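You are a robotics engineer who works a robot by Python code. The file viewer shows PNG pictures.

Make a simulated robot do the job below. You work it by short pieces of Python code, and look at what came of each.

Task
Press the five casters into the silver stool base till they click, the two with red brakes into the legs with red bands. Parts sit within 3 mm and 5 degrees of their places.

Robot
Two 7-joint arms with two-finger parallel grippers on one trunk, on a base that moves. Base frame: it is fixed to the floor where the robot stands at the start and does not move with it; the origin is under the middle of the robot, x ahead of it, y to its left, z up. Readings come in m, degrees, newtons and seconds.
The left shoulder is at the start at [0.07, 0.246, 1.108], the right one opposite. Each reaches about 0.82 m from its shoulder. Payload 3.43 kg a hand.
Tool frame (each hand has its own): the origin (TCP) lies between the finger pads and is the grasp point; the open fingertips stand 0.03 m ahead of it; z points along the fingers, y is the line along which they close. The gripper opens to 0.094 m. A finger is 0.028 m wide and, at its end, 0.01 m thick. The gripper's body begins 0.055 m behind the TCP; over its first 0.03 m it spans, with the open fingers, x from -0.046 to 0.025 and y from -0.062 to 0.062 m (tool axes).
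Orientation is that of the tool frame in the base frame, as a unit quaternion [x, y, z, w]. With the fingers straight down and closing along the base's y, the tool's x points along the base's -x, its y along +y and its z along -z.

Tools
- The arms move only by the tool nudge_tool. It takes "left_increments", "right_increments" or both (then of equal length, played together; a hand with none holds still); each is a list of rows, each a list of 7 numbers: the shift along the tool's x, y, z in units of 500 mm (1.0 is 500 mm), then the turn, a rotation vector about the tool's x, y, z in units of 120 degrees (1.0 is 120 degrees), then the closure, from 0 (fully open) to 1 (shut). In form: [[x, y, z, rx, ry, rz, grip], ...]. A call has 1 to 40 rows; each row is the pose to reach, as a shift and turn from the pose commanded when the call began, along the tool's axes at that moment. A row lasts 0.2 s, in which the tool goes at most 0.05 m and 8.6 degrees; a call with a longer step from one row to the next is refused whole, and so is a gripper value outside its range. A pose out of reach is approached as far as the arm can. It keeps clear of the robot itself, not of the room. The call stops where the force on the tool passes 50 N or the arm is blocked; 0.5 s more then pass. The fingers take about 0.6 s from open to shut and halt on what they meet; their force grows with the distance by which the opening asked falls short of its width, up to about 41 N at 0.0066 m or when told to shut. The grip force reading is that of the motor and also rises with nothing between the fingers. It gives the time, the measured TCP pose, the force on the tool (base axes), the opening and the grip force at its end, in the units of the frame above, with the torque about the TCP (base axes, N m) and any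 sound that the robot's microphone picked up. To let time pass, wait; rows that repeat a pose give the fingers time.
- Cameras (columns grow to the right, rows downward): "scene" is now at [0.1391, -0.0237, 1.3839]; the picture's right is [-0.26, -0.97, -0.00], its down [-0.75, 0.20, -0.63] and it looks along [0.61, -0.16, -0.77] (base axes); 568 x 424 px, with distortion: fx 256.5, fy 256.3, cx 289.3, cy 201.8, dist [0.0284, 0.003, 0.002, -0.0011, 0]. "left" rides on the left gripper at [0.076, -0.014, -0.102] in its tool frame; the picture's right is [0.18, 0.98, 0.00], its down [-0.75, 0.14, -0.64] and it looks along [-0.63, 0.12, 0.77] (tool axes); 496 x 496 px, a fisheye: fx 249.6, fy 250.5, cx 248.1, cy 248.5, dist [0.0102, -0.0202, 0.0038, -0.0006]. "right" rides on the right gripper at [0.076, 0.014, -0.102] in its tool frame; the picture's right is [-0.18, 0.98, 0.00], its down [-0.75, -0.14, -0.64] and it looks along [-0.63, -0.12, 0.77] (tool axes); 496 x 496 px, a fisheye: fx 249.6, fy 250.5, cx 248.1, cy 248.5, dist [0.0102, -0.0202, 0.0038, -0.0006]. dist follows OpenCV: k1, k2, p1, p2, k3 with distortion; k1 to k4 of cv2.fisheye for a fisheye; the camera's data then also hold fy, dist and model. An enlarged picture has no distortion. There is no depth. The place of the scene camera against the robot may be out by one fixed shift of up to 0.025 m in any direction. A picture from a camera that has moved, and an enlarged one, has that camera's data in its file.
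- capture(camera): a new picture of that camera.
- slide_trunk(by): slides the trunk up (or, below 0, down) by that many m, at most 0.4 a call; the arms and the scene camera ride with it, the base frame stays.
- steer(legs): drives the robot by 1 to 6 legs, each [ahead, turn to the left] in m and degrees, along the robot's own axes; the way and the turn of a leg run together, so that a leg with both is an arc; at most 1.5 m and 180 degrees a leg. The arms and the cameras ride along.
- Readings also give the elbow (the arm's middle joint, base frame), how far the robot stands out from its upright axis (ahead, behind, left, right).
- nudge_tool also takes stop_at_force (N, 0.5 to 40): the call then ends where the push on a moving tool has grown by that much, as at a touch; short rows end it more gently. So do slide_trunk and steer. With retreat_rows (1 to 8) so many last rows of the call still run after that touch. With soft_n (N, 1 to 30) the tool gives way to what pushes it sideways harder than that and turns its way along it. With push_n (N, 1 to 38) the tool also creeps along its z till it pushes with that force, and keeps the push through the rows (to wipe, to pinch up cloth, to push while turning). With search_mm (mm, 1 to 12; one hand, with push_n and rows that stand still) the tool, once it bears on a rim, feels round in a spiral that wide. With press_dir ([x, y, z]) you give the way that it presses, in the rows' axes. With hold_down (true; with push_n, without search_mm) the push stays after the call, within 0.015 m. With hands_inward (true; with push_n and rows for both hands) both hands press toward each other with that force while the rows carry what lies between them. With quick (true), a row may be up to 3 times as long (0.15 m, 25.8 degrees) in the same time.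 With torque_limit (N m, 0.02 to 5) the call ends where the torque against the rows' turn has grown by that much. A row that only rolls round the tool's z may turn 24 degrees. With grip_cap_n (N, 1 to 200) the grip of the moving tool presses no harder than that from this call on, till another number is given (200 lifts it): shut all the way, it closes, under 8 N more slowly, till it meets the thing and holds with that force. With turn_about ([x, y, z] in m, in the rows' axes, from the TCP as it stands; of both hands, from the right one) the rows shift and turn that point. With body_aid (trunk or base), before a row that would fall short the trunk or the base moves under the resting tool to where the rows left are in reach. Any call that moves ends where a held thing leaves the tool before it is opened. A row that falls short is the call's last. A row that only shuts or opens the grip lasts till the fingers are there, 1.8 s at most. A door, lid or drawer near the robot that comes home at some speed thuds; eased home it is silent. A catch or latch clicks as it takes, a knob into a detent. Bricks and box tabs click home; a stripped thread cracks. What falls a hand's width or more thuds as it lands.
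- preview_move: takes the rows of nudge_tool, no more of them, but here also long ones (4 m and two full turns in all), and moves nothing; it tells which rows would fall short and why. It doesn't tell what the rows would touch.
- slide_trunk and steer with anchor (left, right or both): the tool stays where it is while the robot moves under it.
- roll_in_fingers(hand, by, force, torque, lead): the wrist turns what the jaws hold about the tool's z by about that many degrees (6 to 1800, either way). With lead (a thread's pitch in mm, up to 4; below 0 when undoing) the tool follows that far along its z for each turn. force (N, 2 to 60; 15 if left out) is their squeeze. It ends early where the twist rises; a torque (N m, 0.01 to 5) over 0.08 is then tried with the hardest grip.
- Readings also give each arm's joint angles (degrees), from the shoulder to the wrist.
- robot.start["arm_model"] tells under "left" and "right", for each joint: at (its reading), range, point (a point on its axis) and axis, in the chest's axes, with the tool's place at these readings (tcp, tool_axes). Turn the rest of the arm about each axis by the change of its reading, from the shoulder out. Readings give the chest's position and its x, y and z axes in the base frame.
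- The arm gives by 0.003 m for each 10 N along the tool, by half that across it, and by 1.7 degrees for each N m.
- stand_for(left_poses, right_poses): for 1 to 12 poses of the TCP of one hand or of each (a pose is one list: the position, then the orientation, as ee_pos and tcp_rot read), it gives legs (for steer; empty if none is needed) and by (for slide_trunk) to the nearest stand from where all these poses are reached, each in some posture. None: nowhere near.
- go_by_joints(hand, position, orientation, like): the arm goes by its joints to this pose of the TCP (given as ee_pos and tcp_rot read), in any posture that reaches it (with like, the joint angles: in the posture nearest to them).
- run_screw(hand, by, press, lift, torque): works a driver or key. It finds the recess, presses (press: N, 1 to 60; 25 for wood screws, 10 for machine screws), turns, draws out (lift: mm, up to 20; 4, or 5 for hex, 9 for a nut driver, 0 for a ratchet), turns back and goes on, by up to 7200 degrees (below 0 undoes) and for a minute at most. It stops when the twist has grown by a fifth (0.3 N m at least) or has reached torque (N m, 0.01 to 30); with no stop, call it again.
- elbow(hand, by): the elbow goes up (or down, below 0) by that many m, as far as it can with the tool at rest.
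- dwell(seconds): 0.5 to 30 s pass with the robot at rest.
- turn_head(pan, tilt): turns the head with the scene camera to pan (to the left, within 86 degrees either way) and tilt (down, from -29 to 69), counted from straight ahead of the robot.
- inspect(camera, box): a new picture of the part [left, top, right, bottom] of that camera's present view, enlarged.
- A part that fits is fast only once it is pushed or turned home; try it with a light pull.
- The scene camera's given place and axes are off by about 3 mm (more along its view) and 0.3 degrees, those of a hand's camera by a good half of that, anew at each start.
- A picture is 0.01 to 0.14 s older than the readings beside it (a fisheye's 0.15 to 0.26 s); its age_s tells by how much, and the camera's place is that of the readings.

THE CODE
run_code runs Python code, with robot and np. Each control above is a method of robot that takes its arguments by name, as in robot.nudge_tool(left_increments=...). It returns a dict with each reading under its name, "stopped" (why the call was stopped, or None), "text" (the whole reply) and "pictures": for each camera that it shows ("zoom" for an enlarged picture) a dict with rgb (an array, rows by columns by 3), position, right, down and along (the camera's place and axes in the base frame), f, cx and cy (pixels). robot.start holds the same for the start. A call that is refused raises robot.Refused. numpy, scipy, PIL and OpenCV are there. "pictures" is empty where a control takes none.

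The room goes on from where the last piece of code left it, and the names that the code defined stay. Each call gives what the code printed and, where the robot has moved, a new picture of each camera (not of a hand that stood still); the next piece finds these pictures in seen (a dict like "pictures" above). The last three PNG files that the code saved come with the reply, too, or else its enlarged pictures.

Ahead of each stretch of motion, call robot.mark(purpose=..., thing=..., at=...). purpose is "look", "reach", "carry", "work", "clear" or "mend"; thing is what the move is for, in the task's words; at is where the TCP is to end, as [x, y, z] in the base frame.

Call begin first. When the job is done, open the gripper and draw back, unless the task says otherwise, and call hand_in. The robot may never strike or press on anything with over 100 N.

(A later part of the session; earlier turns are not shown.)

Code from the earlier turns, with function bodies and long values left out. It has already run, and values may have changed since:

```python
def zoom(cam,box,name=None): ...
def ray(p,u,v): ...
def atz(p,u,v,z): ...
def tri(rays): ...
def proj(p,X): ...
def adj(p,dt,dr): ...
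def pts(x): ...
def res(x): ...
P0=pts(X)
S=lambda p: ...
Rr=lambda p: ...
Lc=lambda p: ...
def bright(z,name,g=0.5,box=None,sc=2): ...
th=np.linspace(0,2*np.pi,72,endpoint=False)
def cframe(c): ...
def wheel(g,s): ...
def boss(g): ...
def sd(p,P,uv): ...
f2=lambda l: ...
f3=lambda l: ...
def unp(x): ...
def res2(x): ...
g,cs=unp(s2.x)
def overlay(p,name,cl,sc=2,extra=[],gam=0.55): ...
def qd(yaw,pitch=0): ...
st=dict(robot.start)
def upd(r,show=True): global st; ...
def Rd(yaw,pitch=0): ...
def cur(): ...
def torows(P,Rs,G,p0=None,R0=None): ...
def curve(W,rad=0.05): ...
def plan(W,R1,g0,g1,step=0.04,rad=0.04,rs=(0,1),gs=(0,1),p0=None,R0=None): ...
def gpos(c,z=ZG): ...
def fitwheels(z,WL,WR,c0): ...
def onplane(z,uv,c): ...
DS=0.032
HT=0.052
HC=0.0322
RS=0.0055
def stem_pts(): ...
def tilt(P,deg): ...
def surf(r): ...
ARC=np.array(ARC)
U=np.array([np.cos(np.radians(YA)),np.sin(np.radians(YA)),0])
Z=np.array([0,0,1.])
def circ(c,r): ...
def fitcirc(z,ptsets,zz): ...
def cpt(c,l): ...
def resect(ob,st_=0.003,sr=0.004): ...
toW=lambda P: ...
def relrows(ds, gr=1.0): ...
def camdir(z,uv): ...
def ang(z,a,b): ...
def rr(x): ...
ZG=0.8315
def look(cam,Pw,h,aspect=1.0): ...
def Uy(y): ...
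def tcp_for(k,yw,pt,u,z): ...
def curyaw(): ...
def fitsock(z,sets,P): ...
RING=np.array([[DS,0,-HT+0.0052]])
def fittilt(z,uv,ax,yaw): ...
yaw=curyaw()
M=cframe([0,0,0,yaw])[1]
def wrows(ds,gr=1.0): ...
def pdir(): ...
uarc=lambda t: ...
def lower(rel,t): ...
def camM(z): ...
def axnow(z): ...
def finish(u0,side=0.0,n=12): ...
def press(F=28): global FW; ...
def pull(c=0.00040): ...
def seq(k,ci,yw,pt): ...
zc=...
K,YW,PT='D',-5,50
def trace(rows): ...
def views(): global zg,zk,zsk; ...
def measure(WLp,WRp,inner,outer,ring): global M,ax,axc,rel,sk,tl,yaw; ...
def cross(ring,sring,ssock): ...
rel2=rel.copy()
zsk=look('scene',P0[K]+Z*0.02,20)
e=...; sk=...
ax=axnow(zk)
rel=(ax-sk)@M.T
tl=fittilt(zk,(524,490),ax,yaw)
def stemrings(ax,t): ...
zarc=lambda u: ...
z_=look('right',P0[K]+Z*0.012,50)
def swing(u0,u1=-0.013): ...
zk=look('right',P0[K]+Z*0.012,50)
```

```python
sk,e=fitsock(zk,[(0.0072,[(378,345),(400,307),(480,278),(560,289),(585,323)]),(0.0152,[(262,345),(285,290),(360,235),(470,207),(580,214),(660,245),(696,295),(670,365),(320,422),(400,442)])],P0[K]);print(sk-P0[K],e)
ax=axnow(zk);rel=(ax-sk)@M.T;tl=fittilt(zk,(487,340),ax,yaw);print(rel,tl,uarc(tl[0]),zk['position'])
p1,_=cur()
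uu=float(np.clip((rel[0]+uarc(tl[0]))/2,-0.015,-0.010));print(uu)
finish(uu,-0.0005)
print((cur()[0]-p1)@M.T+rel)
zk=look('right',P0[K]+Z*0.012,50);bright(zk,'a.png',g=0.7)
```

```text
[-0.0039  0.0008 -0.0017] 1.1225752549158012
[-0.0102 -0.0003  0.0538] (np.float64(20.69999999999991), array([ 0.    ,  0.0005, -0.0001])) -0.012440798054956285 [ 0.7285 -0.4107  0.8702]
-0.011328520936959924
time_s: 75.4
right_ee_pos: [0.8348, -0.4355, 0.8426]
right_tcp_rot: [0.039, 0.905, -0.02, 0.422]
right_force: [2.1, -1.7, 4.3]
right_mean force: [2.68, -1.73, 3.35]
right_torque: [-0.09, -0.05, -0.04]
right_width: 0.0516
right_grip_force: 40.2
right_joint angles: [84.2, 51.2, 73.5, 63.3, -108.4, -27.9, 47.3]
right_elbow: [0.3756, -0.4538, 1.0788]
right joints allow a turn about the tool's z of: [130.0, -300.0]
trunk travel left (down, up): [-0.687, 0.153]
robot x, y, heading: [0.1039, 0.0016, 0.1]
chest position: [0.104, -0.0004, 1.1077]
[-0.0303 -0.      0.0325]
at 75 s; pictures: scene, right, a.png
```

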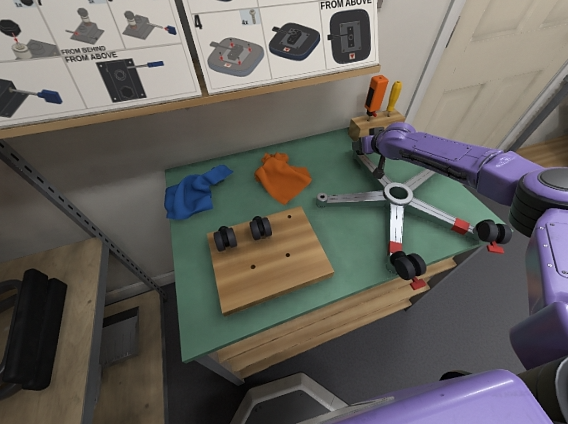

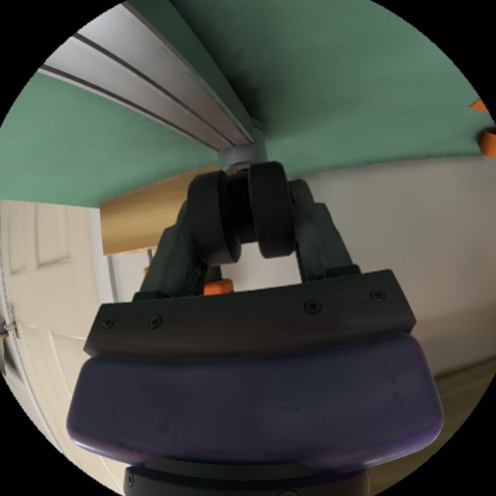

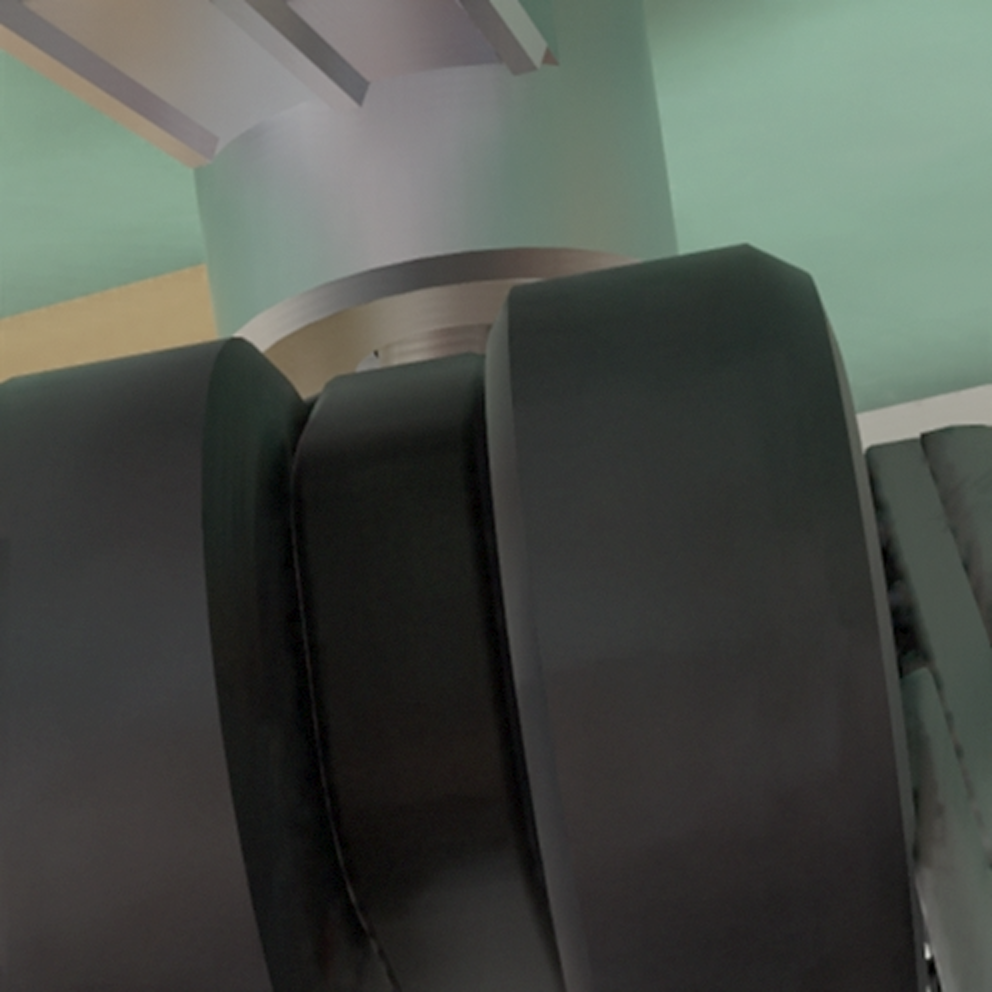

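```python
r=press()
if 'snap' in r['text'] or 'click' in r['text']:
    r=pull(0.00058)
zk=look('right',P0[K]+Z*0.012,50);bright(zk,'a.png',g=0.7)
```

```text
time_s: 77.0
right_ee_pos: [0.8324, -0.4355, 0.8413]
right_tcp_rot: [0.041, 0.902, -0.021, 0.43]
right_force: [-5.5, -1.8, 25.7]
right_mean force: [-3.48, -1.8, 23.68]
right_torque: [-0.16, -0.01, -0.08]
right_width: 0.0516
right_grip_force: 40.4
right_joint angles: [83.5, 50.6, 73.1, 62.1, -110.2, -26.3, 48.5]
right_elbow: [0.3752, -0.4502, 1.078]
right joints allow a turn about the tool's z of: [130.0, -300.0]
trunk travel left (down, up): [-0.687, 0.153]
robot x, y, heading: [0.1038, 0.0016, 0.1]
chest position: [0.0993, 0.0017, 1.1067]
moved [-0.0024  0.     -0.0013]
at 77 s; pictures: scene, left, a.png
```

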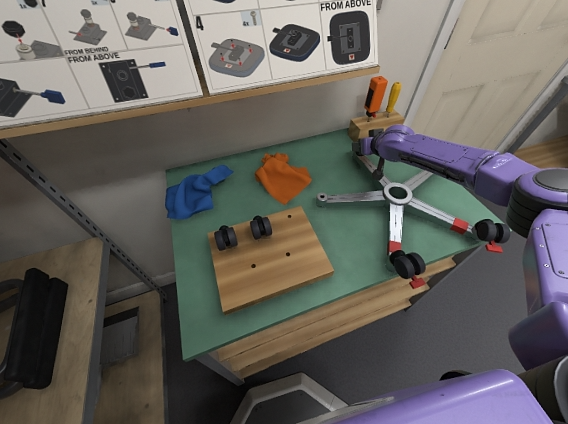

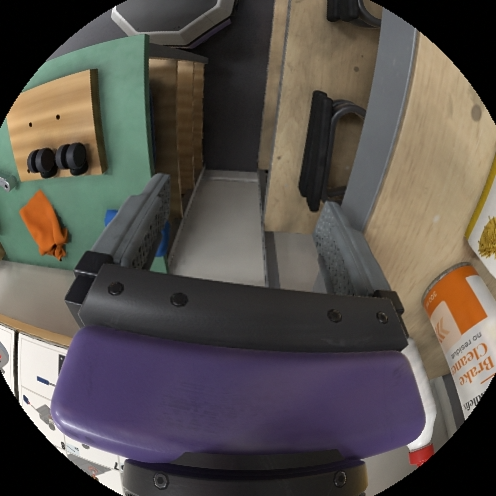

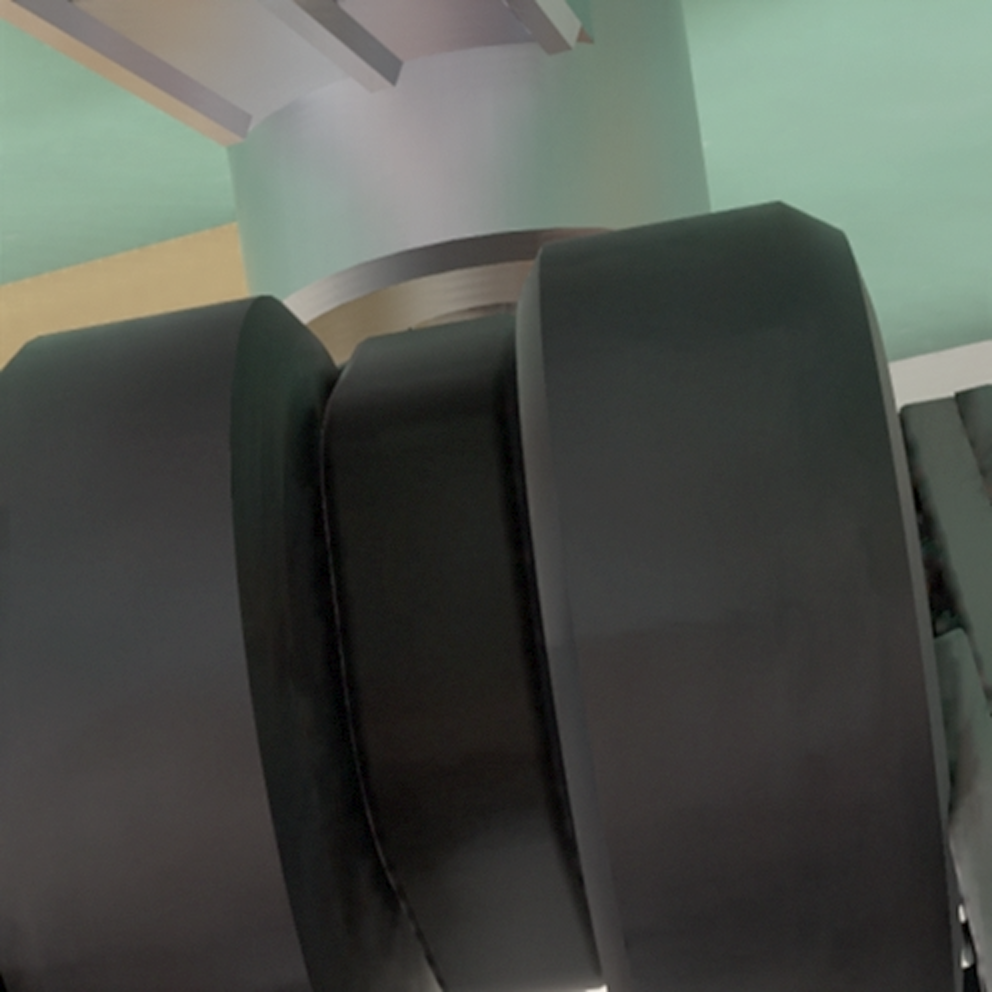

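```python
p0,_=cur()
r=upd(robot.nudge_tool(right_increments=wrows([(0.0005*min(1,a/3),0,0) for a in range(1,9)]),push_n=38,press_dir=pdir()));FW+=0.0005
print(cur()[0]-p0)
zk=look('right',P0[K]+Z*0.012,50);bright(zk,'a.png',g=0.7)
```

```text
time_s: 78.8
right_ee_pos: [0.8332, -0.4346, 0.8406]
right_tcp_rot: [0.042, 0.9, -0.024, 0.434]
right_force: [-3.7, -2.1, 36.5]
right_mean force: [-4.16, -2.91, 35.48]
right_torque: [-0.22, -0.05, -0.11]
right_width: 0.0516
right_grip_force: 40.5
right_joint angles: [83.2, 50.2, 73.1, 61.6, -111.6, -25.7, 49.5]
right_elbow: [0.3768, -0.4489, 1.0748]
right joints allow a turn about the tool's z of: [130.0, -300.0]
trunk travel left (down, up): [-0.687, 0.153]
robot x, y, heading: [0.1039, 0.0016, 0.1]
chest position: [0.0986, 0.003, 1.108]
[ 0.0008  0.0009 -0.0007]
at 79 s; pictures: scene, a.png
```

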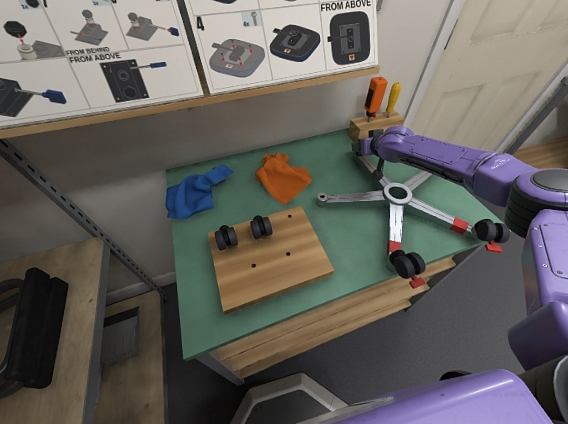

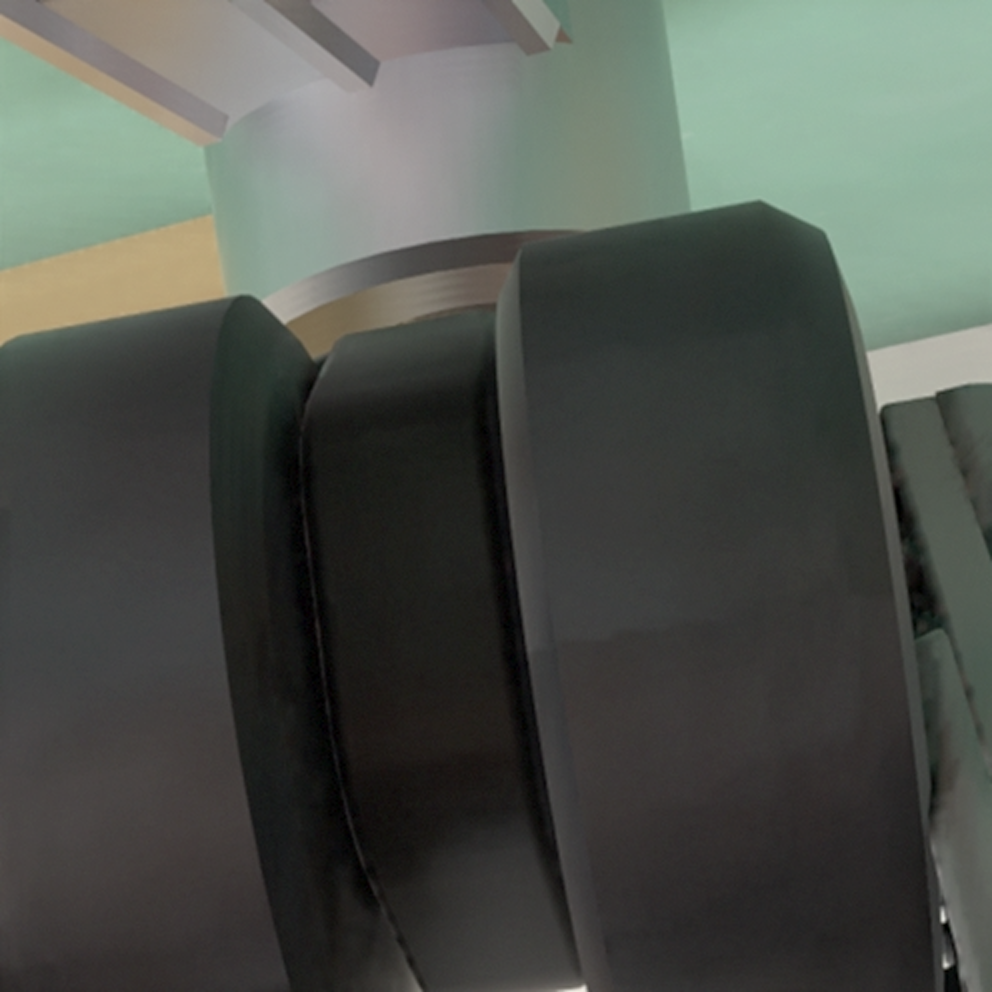

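```python
z_=look('right',P0[K]+[-0.008,0,0.002],20);bright(z_,'a.png',g=0.6)
zsk=look('scene',P0[K]+Z*0.02,20);overlay(zsk,'b.png',[np.r_[P0[K]-Uy(YW)*DS+Z*0.033,yaw]],extra=[circ(P0[K],0.0152)],gam=0.5)
pl=robot.capture(camera='left')['pictures']['left'];print(proj(pl,P0[K]))
zl=zoom('left',[0,235,50,285]);bright(zl,'c.png',g=0.6);print(proj(zl,P0[K]))
```

```text
[[ -9.8315 231.0972]]
[[-120.4713   81.2522]]
at 79 s; pictures: a.png, b.png, c.png
```

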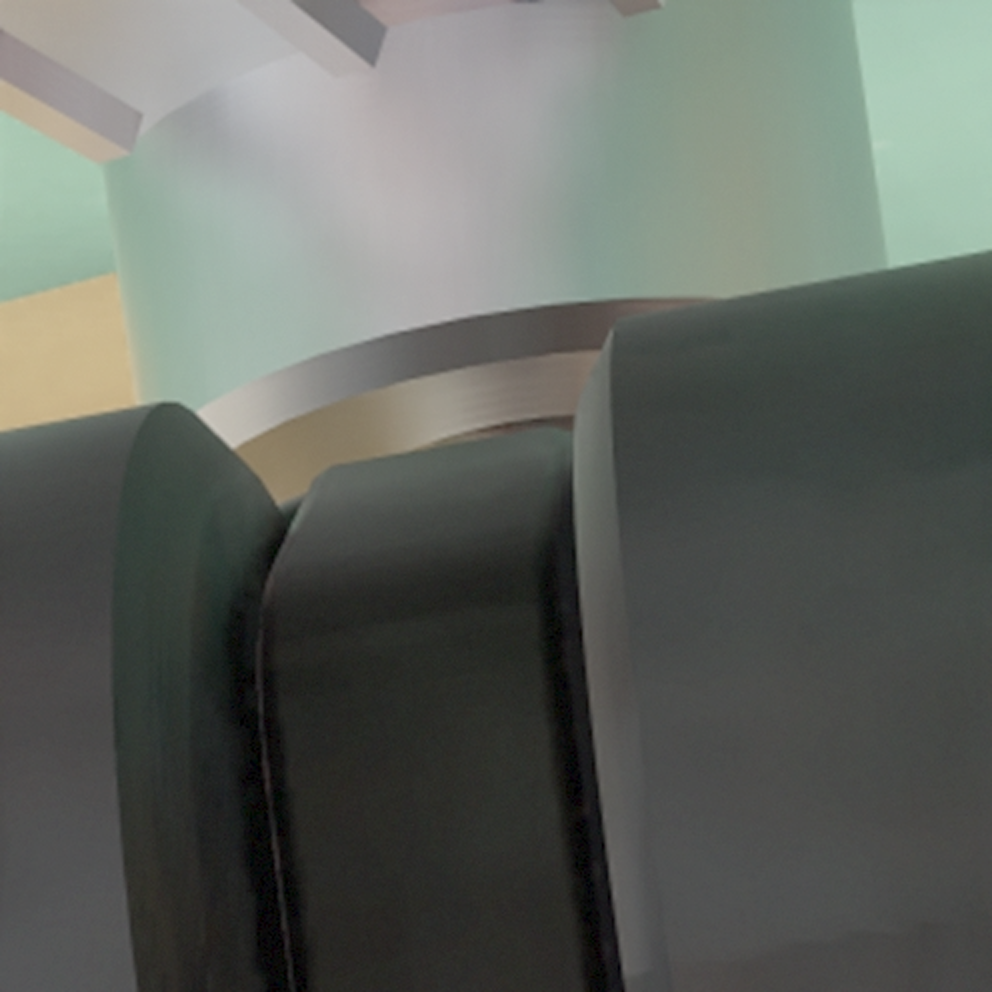

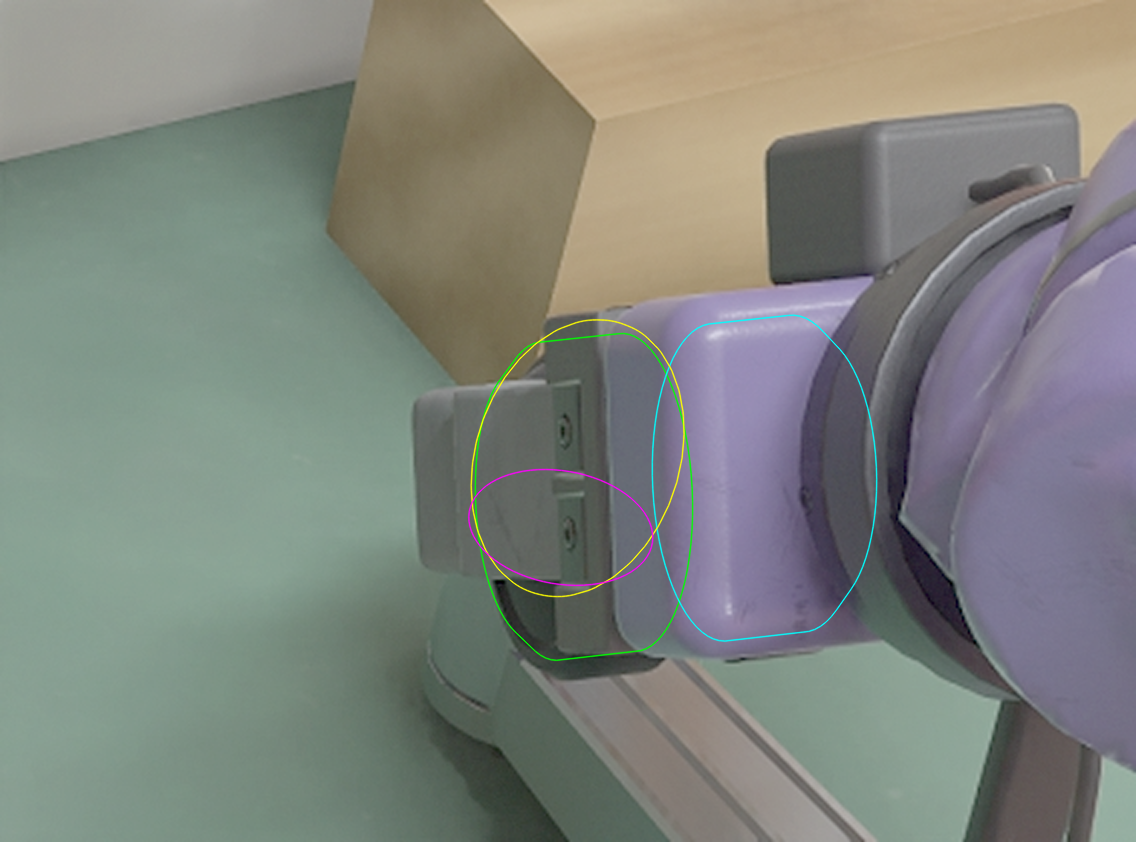

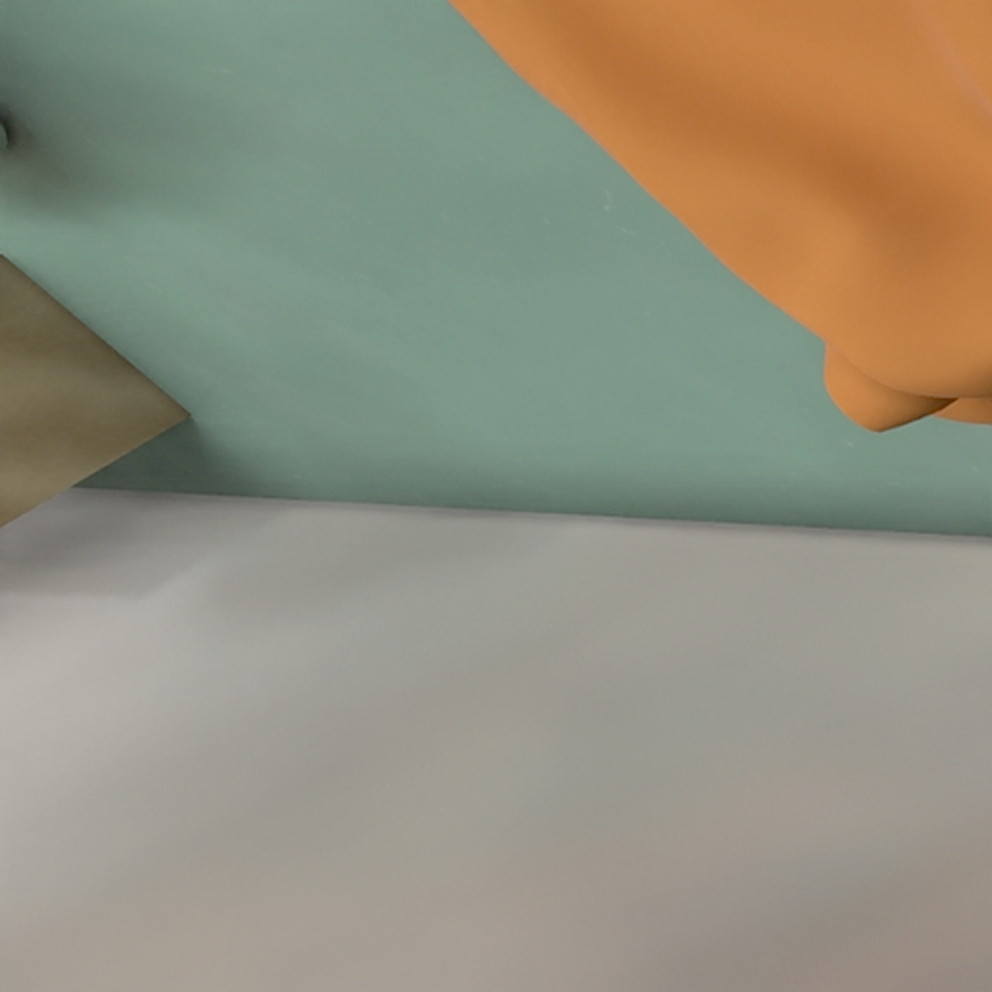

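```python
p0,_=cur()
r=upd(robot.nudge_tool(right_increments=wrows([(0.004*min(1,a/5),-0.0005*min(1,a/5),0) for a in range(1,7)]),push_n=36,press_dir=pdir()));FW+=0.004
print(cur()[0]-p0)
z_=look('right',P0[K]+[-0.008,0,0.002],20);bright(z_,'a.png',g=0.6)
zsk=look('scene',P0[K]+Z*0.02,20);overlay(zsk,'b.png',[np.r_[P0[K]-Uy(YW)*DS+Z*0.033,yaw]],extra=[circ(P0[K],0.0152)],gam=0.5)
```

```text
time_s: 80.3
right_ee_pos: [0.8349, -0.4353, 0.8413]
right_tcp_rot: [0.041, 0.901, -0.02, 0.431]
right_force: [-6.6, -2.0, 35.1]
right_torque: [-0.2, -0.09, -0.05]
right_width: 0.0515
right_grip_force: 40.8
right_joint angles: [83.3, 49.5, 72.7, 60.3, -108.8, -25.3, 47.0]
right_elbow: [0.3795, -0.4494, 1.0732]
right joints allow a turn about the tool's z of: [130.0, -300.0]
trunk travel left (down, up): [-0.687, 0.153]
robot x, y, heading: [0.1039, 0.0016, 0.1]
chest position: [0.0986, 0.0031, 1.108]
heard: snap
[ 0.0017 -0.0007  0.0007]
at 80 s; pictures: scene, a.png, b.png
```

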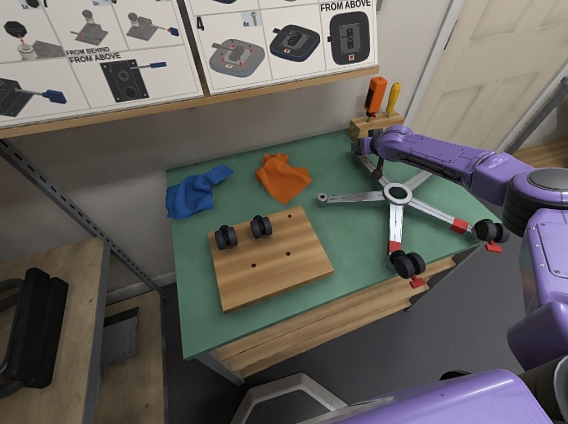

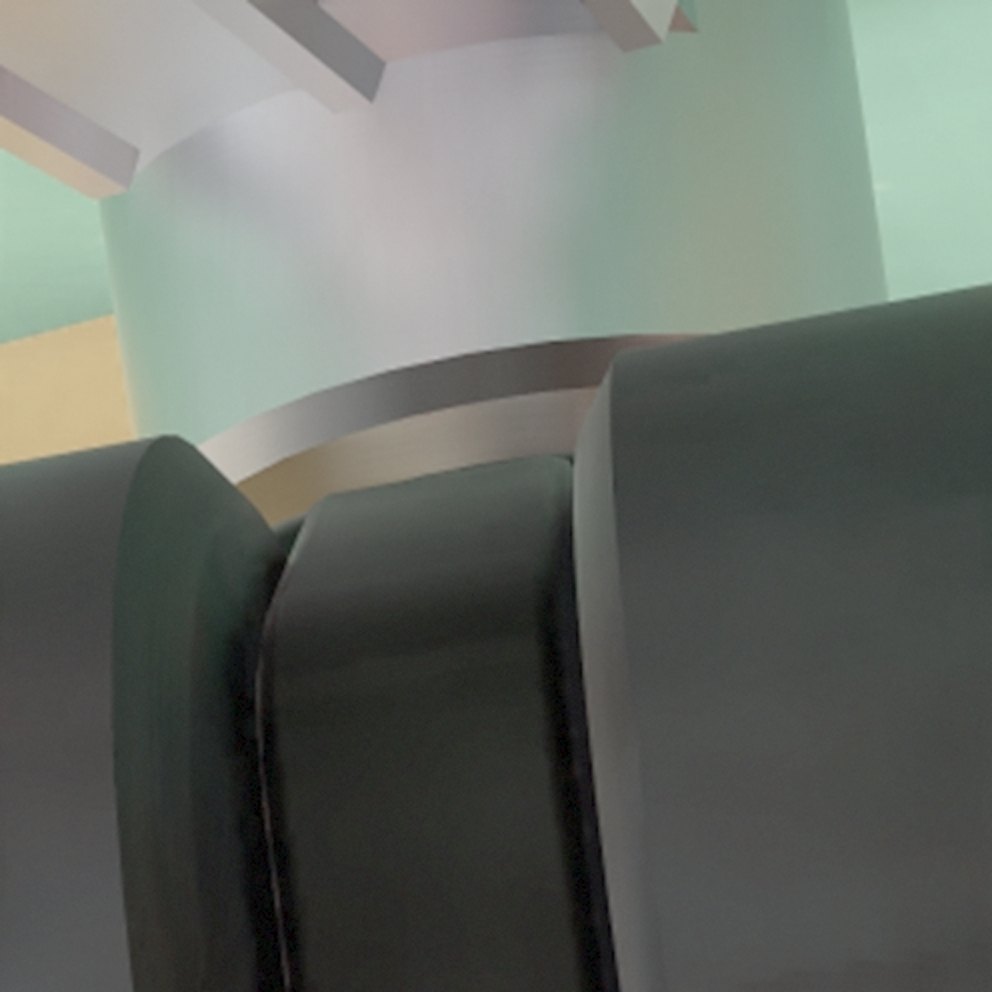

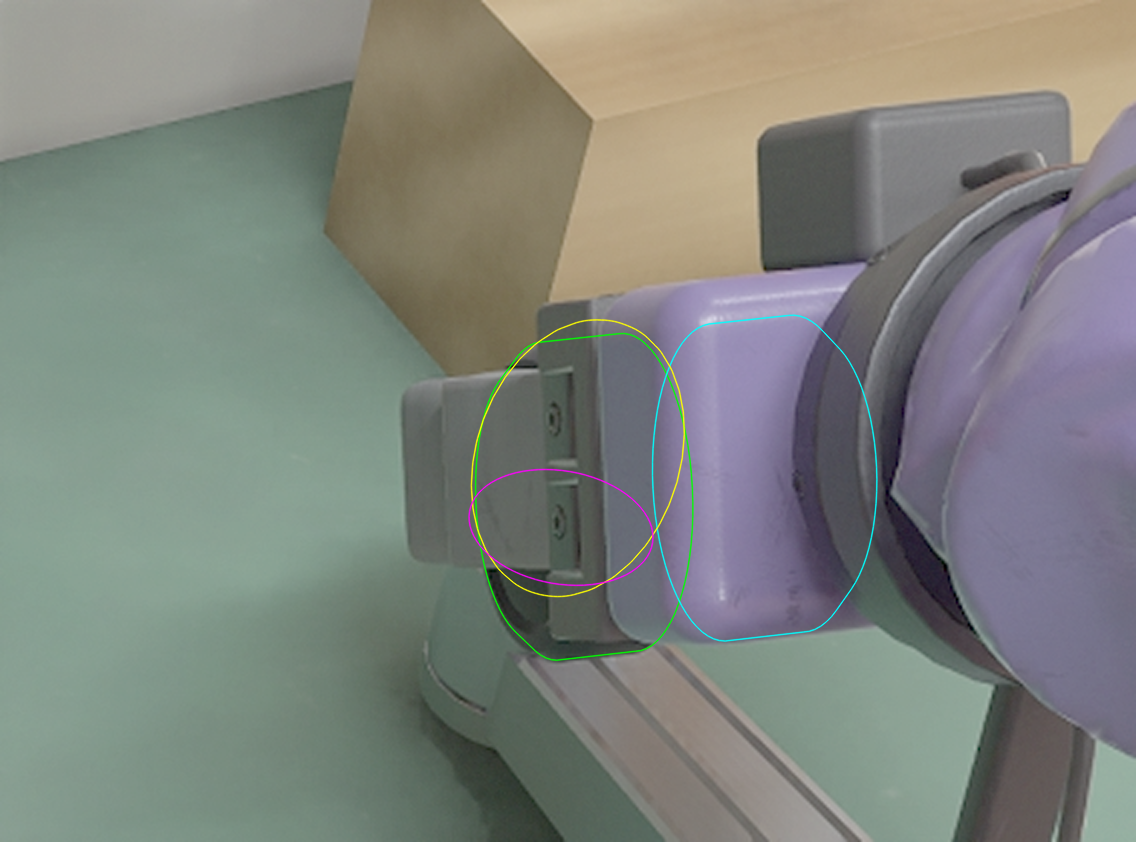

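```python
FW=0.004
def fullpull(c):
    f0=st['right_force'][2];h=(f0+4.5)*c
    r=pull(c);f1=r['right_force'][2];c1=h/max(f0-f1,1);print('compliance',c1)
    if f1>-3 and c1<0.0011:
        p0,_=cur();h=(f1+4.5)*c1*0.9
        r=upd(robot.nudge_tool(right_increments=wrows([(0,0,h*0.6),(0,0,h)])));print('moved',cur()[0]-p0)
    return r
r=fullpull(0.00060)
```

```text
time_s: 81.5
right_ee_pos: [0.8352, -0.4354, 0.8414]
right_tcp_rot: [0.041, 0.906, -0.02, 0.421]
right_force: [-1.0, 1.8, -2.4]
right_torque: [-0.01, -0.02, -0.1]
right_width: 0.0513
right_grip_force: 40.3
right_joint angles: [85.0, 50.6, 72.0, 62.6, -107.5, -27.5, 47.3]
right_elbow: [0.3767, -0.4522, 1.0802]
right joints allow a turn about the tool's z of: [130.0, -300.0]
trunk travel left (down, up): [-0.687, 0.153]
robot x, y, heading: [0.1039, 0.0016, 0.1]
chest position: [0.1051, -0.0001, 1.1066]
moved [ 0.0003 -0.0001  0.0001]
compliance 0.0006336
time_s: 82.0
right_ee_pos: [0.8352, -0.4354, 0.8414]
right_tcp_rot: [0.041, 0.906, -0.02, 0.421]
right_force: [-1.3, 3.6, -3.9]
right_torque: [-0.03, 0.04, -0.1]
right_width: 0.0513
right_grip_force: 40.1
right_joint angles: [84.9, 50.6, 72.0, 62.5, -107.5, -27.5, 47.2]
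right_elbow: [0.3767, -0.4522, 1.0802]
right joints allow a turn about the tool's z of: [130.0, -300.0]
trunk travel left (down, up): [-0.687, 0.153]
robot x, y, heading: [0.1039, 0.0016, 0.1]
chest position: [0.1051, 0.0, 1.1068]
moved [0. 0. 0.]
at 82 s; pictures: scene, left
```

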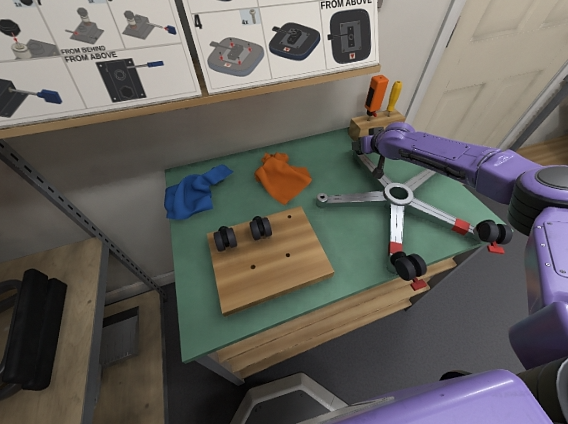

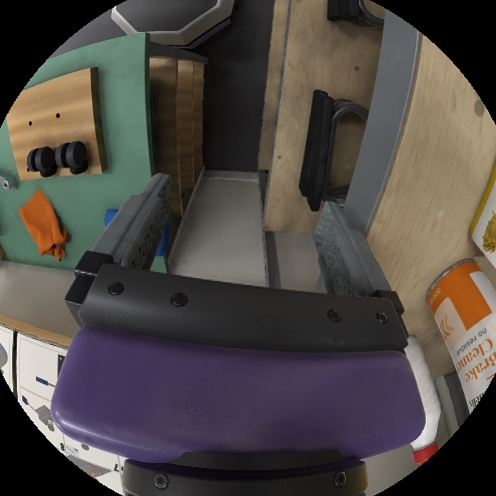

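```python
def nextcaster(ci,back=0.10):
    global zc
    p,R=cur()
    robot.mark(purpose='clear',thing='plain caster',at=[float(v) for v in p+R.apply([0,0,-0.06])])
    upd(robot.nudge_tool(right_increments=wrows([(0,0,-0.002)],0.25)),False)
    p,R=cur()
    robot.mark(purpose='reach',thing='next plain caster',at=[float(v) for v in gpos(cs[ci],ZG)])
    w1=p+R.apply([0,0,-back]);w1[2]=max(w1[2],0.92)
    rows=plan([w1,gpos(cs[ci],0.93),gpos(cs[ci],0.895)],Rd(5.8),0.25,0.25,rad=0.035,rs=(0.15,0.9))
    t=robot.preview_move(right_increments=rows)['text'];print(len(rows),t)
    assert t.startswith('every')
    upd(robot.nudge_tool(right_increments=rows))
    zc=look('right',cs[ci][:3],75);overlay(zc,'a.png',[cs[ci]])
nextcaster(3)
zsa=look('scene',P0[K]+[-0.02,0,0.02],25);overlay(zsa,'b.png',[np.r_[P0[K]-Uy(YW)*DS+Z*0.033,np.radians(YW)]])
```

```text
20 every row is in reach
time_s: 87.5
right_ee_pos: [0.6171, -0.0435, 0.8966]
right_tcp_rot: [-0.052, 0.999, -0.001, 0.001]
right_force: [-0.2, 0.5, -0.3]
right_torque: [0.03, 0.0, 0.01]
right_width: 0.0707
right_grip_force: 0.1
right_joint angles: [101.9, 21.4, 72.3, 89.0, -51.1, -92.2, 86.1]
right_elbow: [0.4496, -0.3282, 1.1545]
right joints allow a turn about the tool's z of: [130.0, -290.0]
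trunk travel left (down, up): [-0.687, 0.153]
robot x, y, heading: [0.1039, 0.0016, 0.1]
chest position: [0.1048, 0.0001, 1.1069]
at 88 s; pictures: scene, right, a.png, b.png
```

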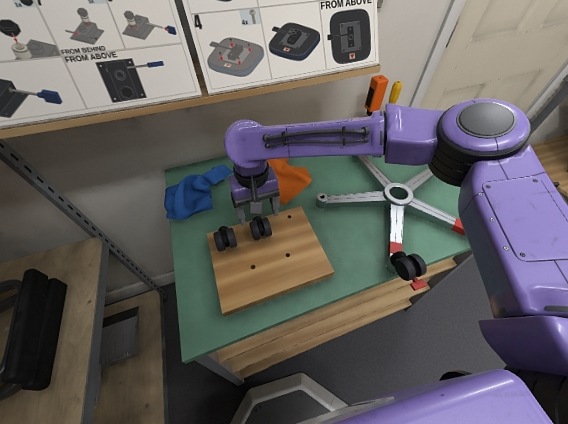

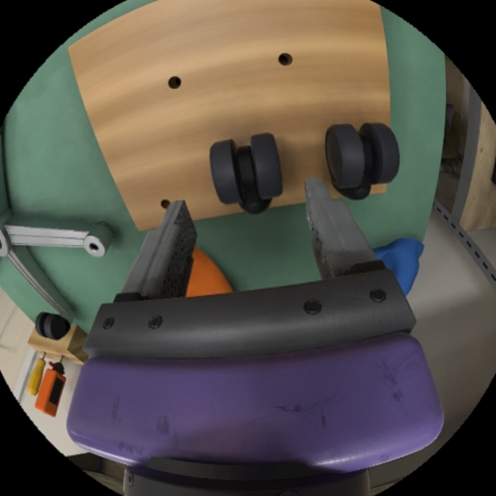

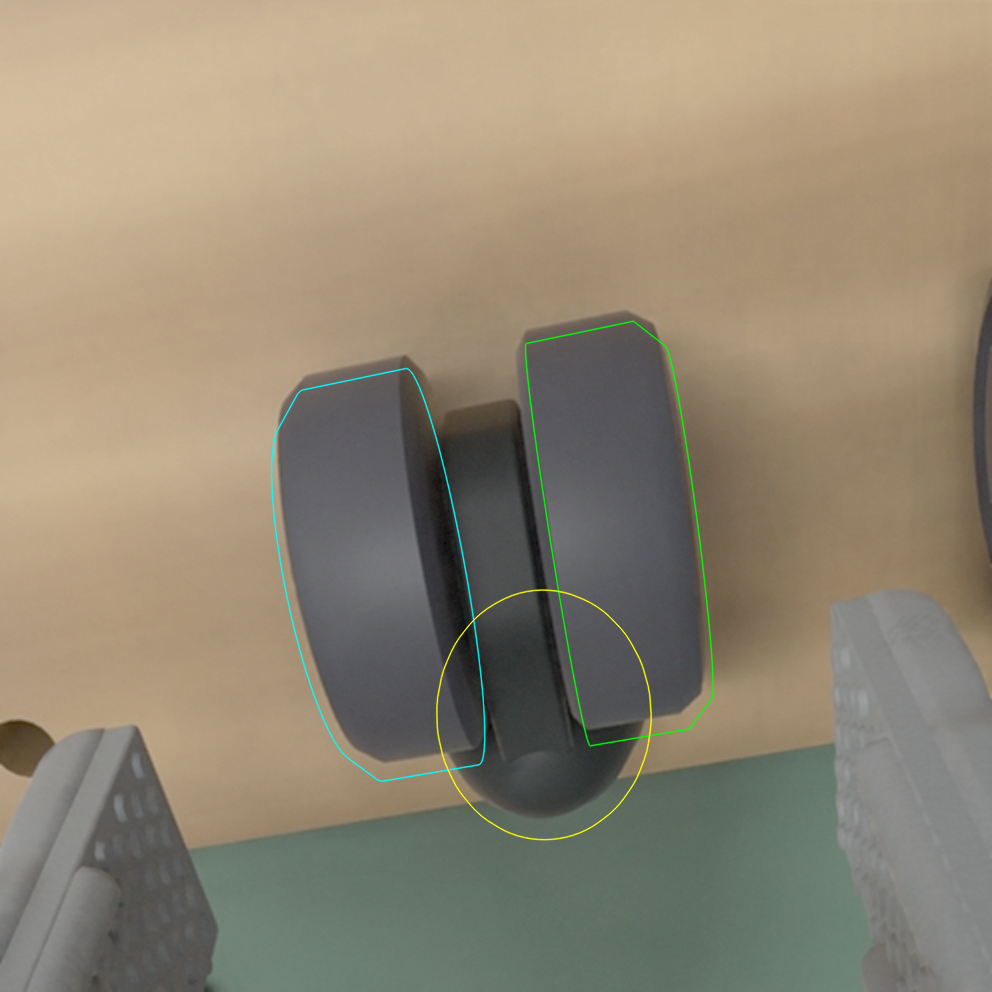

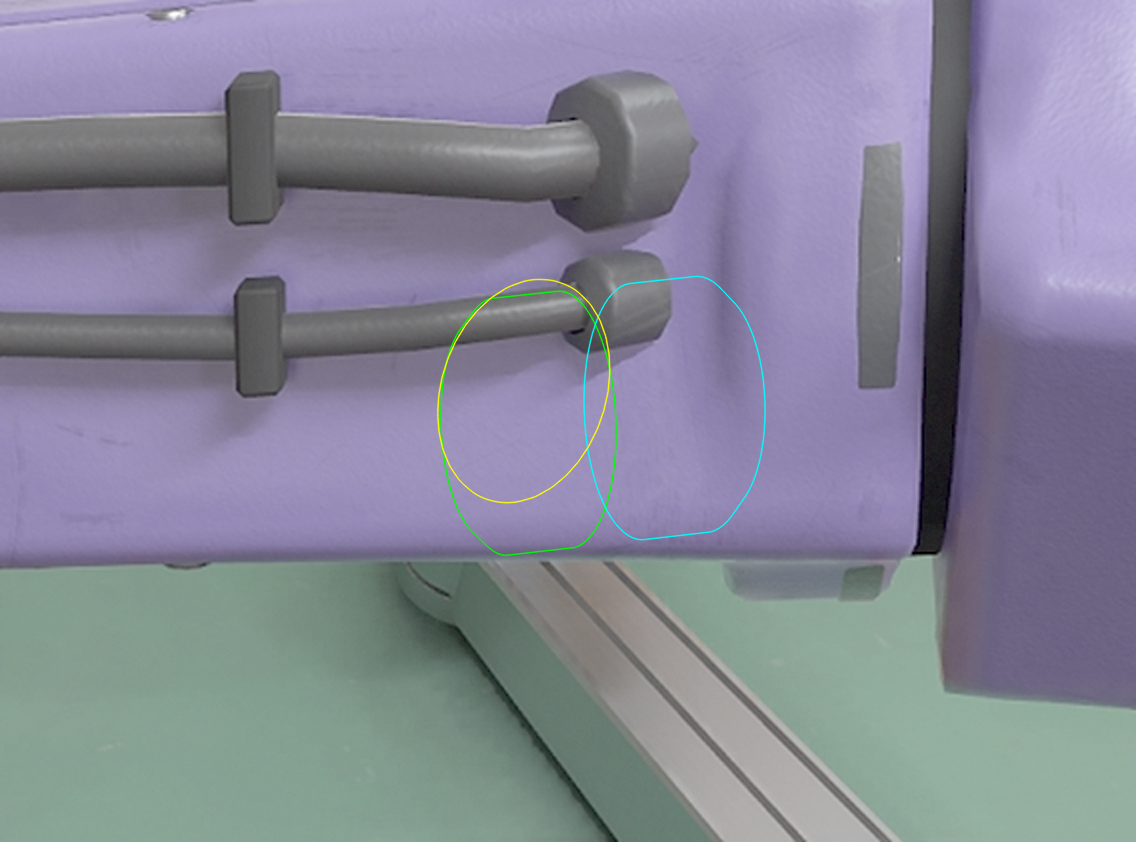

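```python
def grasp(ci,du=0):
    rows=plan([gpos(cs[ci],0.8305)+U*du],Rd(5.8),0.25,0.25,step=0.02)
    rows+= [rows[-1][:6]+[1.0]]
    r=upd(robot.nudge_tool(right_increments=rows))
    assert 0.049<r['right_width']<0.054 and r['stopped'] is None
grasp(3,-0.0015)
K,YW,PT='C',-35,45
p,R=cur()
hv=tcp_for(K,YW,PT,0.022,0.074)
rows=plan([np.r_[p[:2],0.925],np.r_[hv[:2]+[-0.015,0.06],0.92],hv],Rd(YW,-PT),1,1,step=0.045,rad=[0.05,0.06],rs=(0.1,0.9))
t=robot.preview_move(right_increments=rows+torows([tcp_for(K,YW,PT,0.028,0.052),tcp_for(K,YW,PT,-0.032,0.05),tcp_for(K,YW,PT,-0.027,0.01)],[Rd(YW,-PT)]*3,[1]*3))['text'];print(len(rows),t)
assert t.startswith('every')
robot.mark(purpose='carry',thing='plain caster',at=[float(v) for v in tcp_for(K,YW,PT,0.022,0.056)])
r=upd(robot.nudge_tool(right_increments=rows))
views()
```

```text
time_s: 89.9
right_ee_pos: [0.6151, -0.0444, 0.8291]
right_tcp_rot: [-0.052, 0.999, -0.001, 0.001]
right_force: [-1.1, 0.4, -0.3]
right_torque: [-0.02, 0.01, -0.02]
right_width: 0.0517
right_grip_force: 41.4
right_joint angles: [94.7, 20.4, 70.4, 87.4, -59.7, -85.9, 84.6]
right_elbow: [0.4526, -0.3216, 1.1187]
right joints allow a turn about the tool's z of: [140.0, -270.0]
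trunk travel left (down, up): [-0.687, 0.153]
robot x, y, heading: [0.1039, 0.0016, 0.1]
chest position: [0.1034, 0.0004, 1.1049]
24 every row is in reach
time_s: 95.3
right_ee_pos: [0.7544, -0.6785, 0.8797]
right_tcp_rot: [0.28, 0.881, -0.113, 0.363]
right_force: [-0.6, -0.1, -1.0]
right_torque: [0.0, 0.0, 0.01]
right_width: 0.0517
right_grip_force: 40.6
right_joint angles: [92.1, 60.0, 64.7, 46.6, -87.3, -38.5, 44.7]
right_elbow: [0.3396, -0.4843, 1.099]
right joints allow a turn about the tool's z of: [120.0, -210.0]
trunk travel left (down, up): [-0.687, 0.153]
robot x, y, heading: [0.1039, 0.0016, 0.1]
chest position: [0.1044, -0.0009, 1.1062]
at 95 s; pictures: scene, right, a.png, b.png, c.png
```

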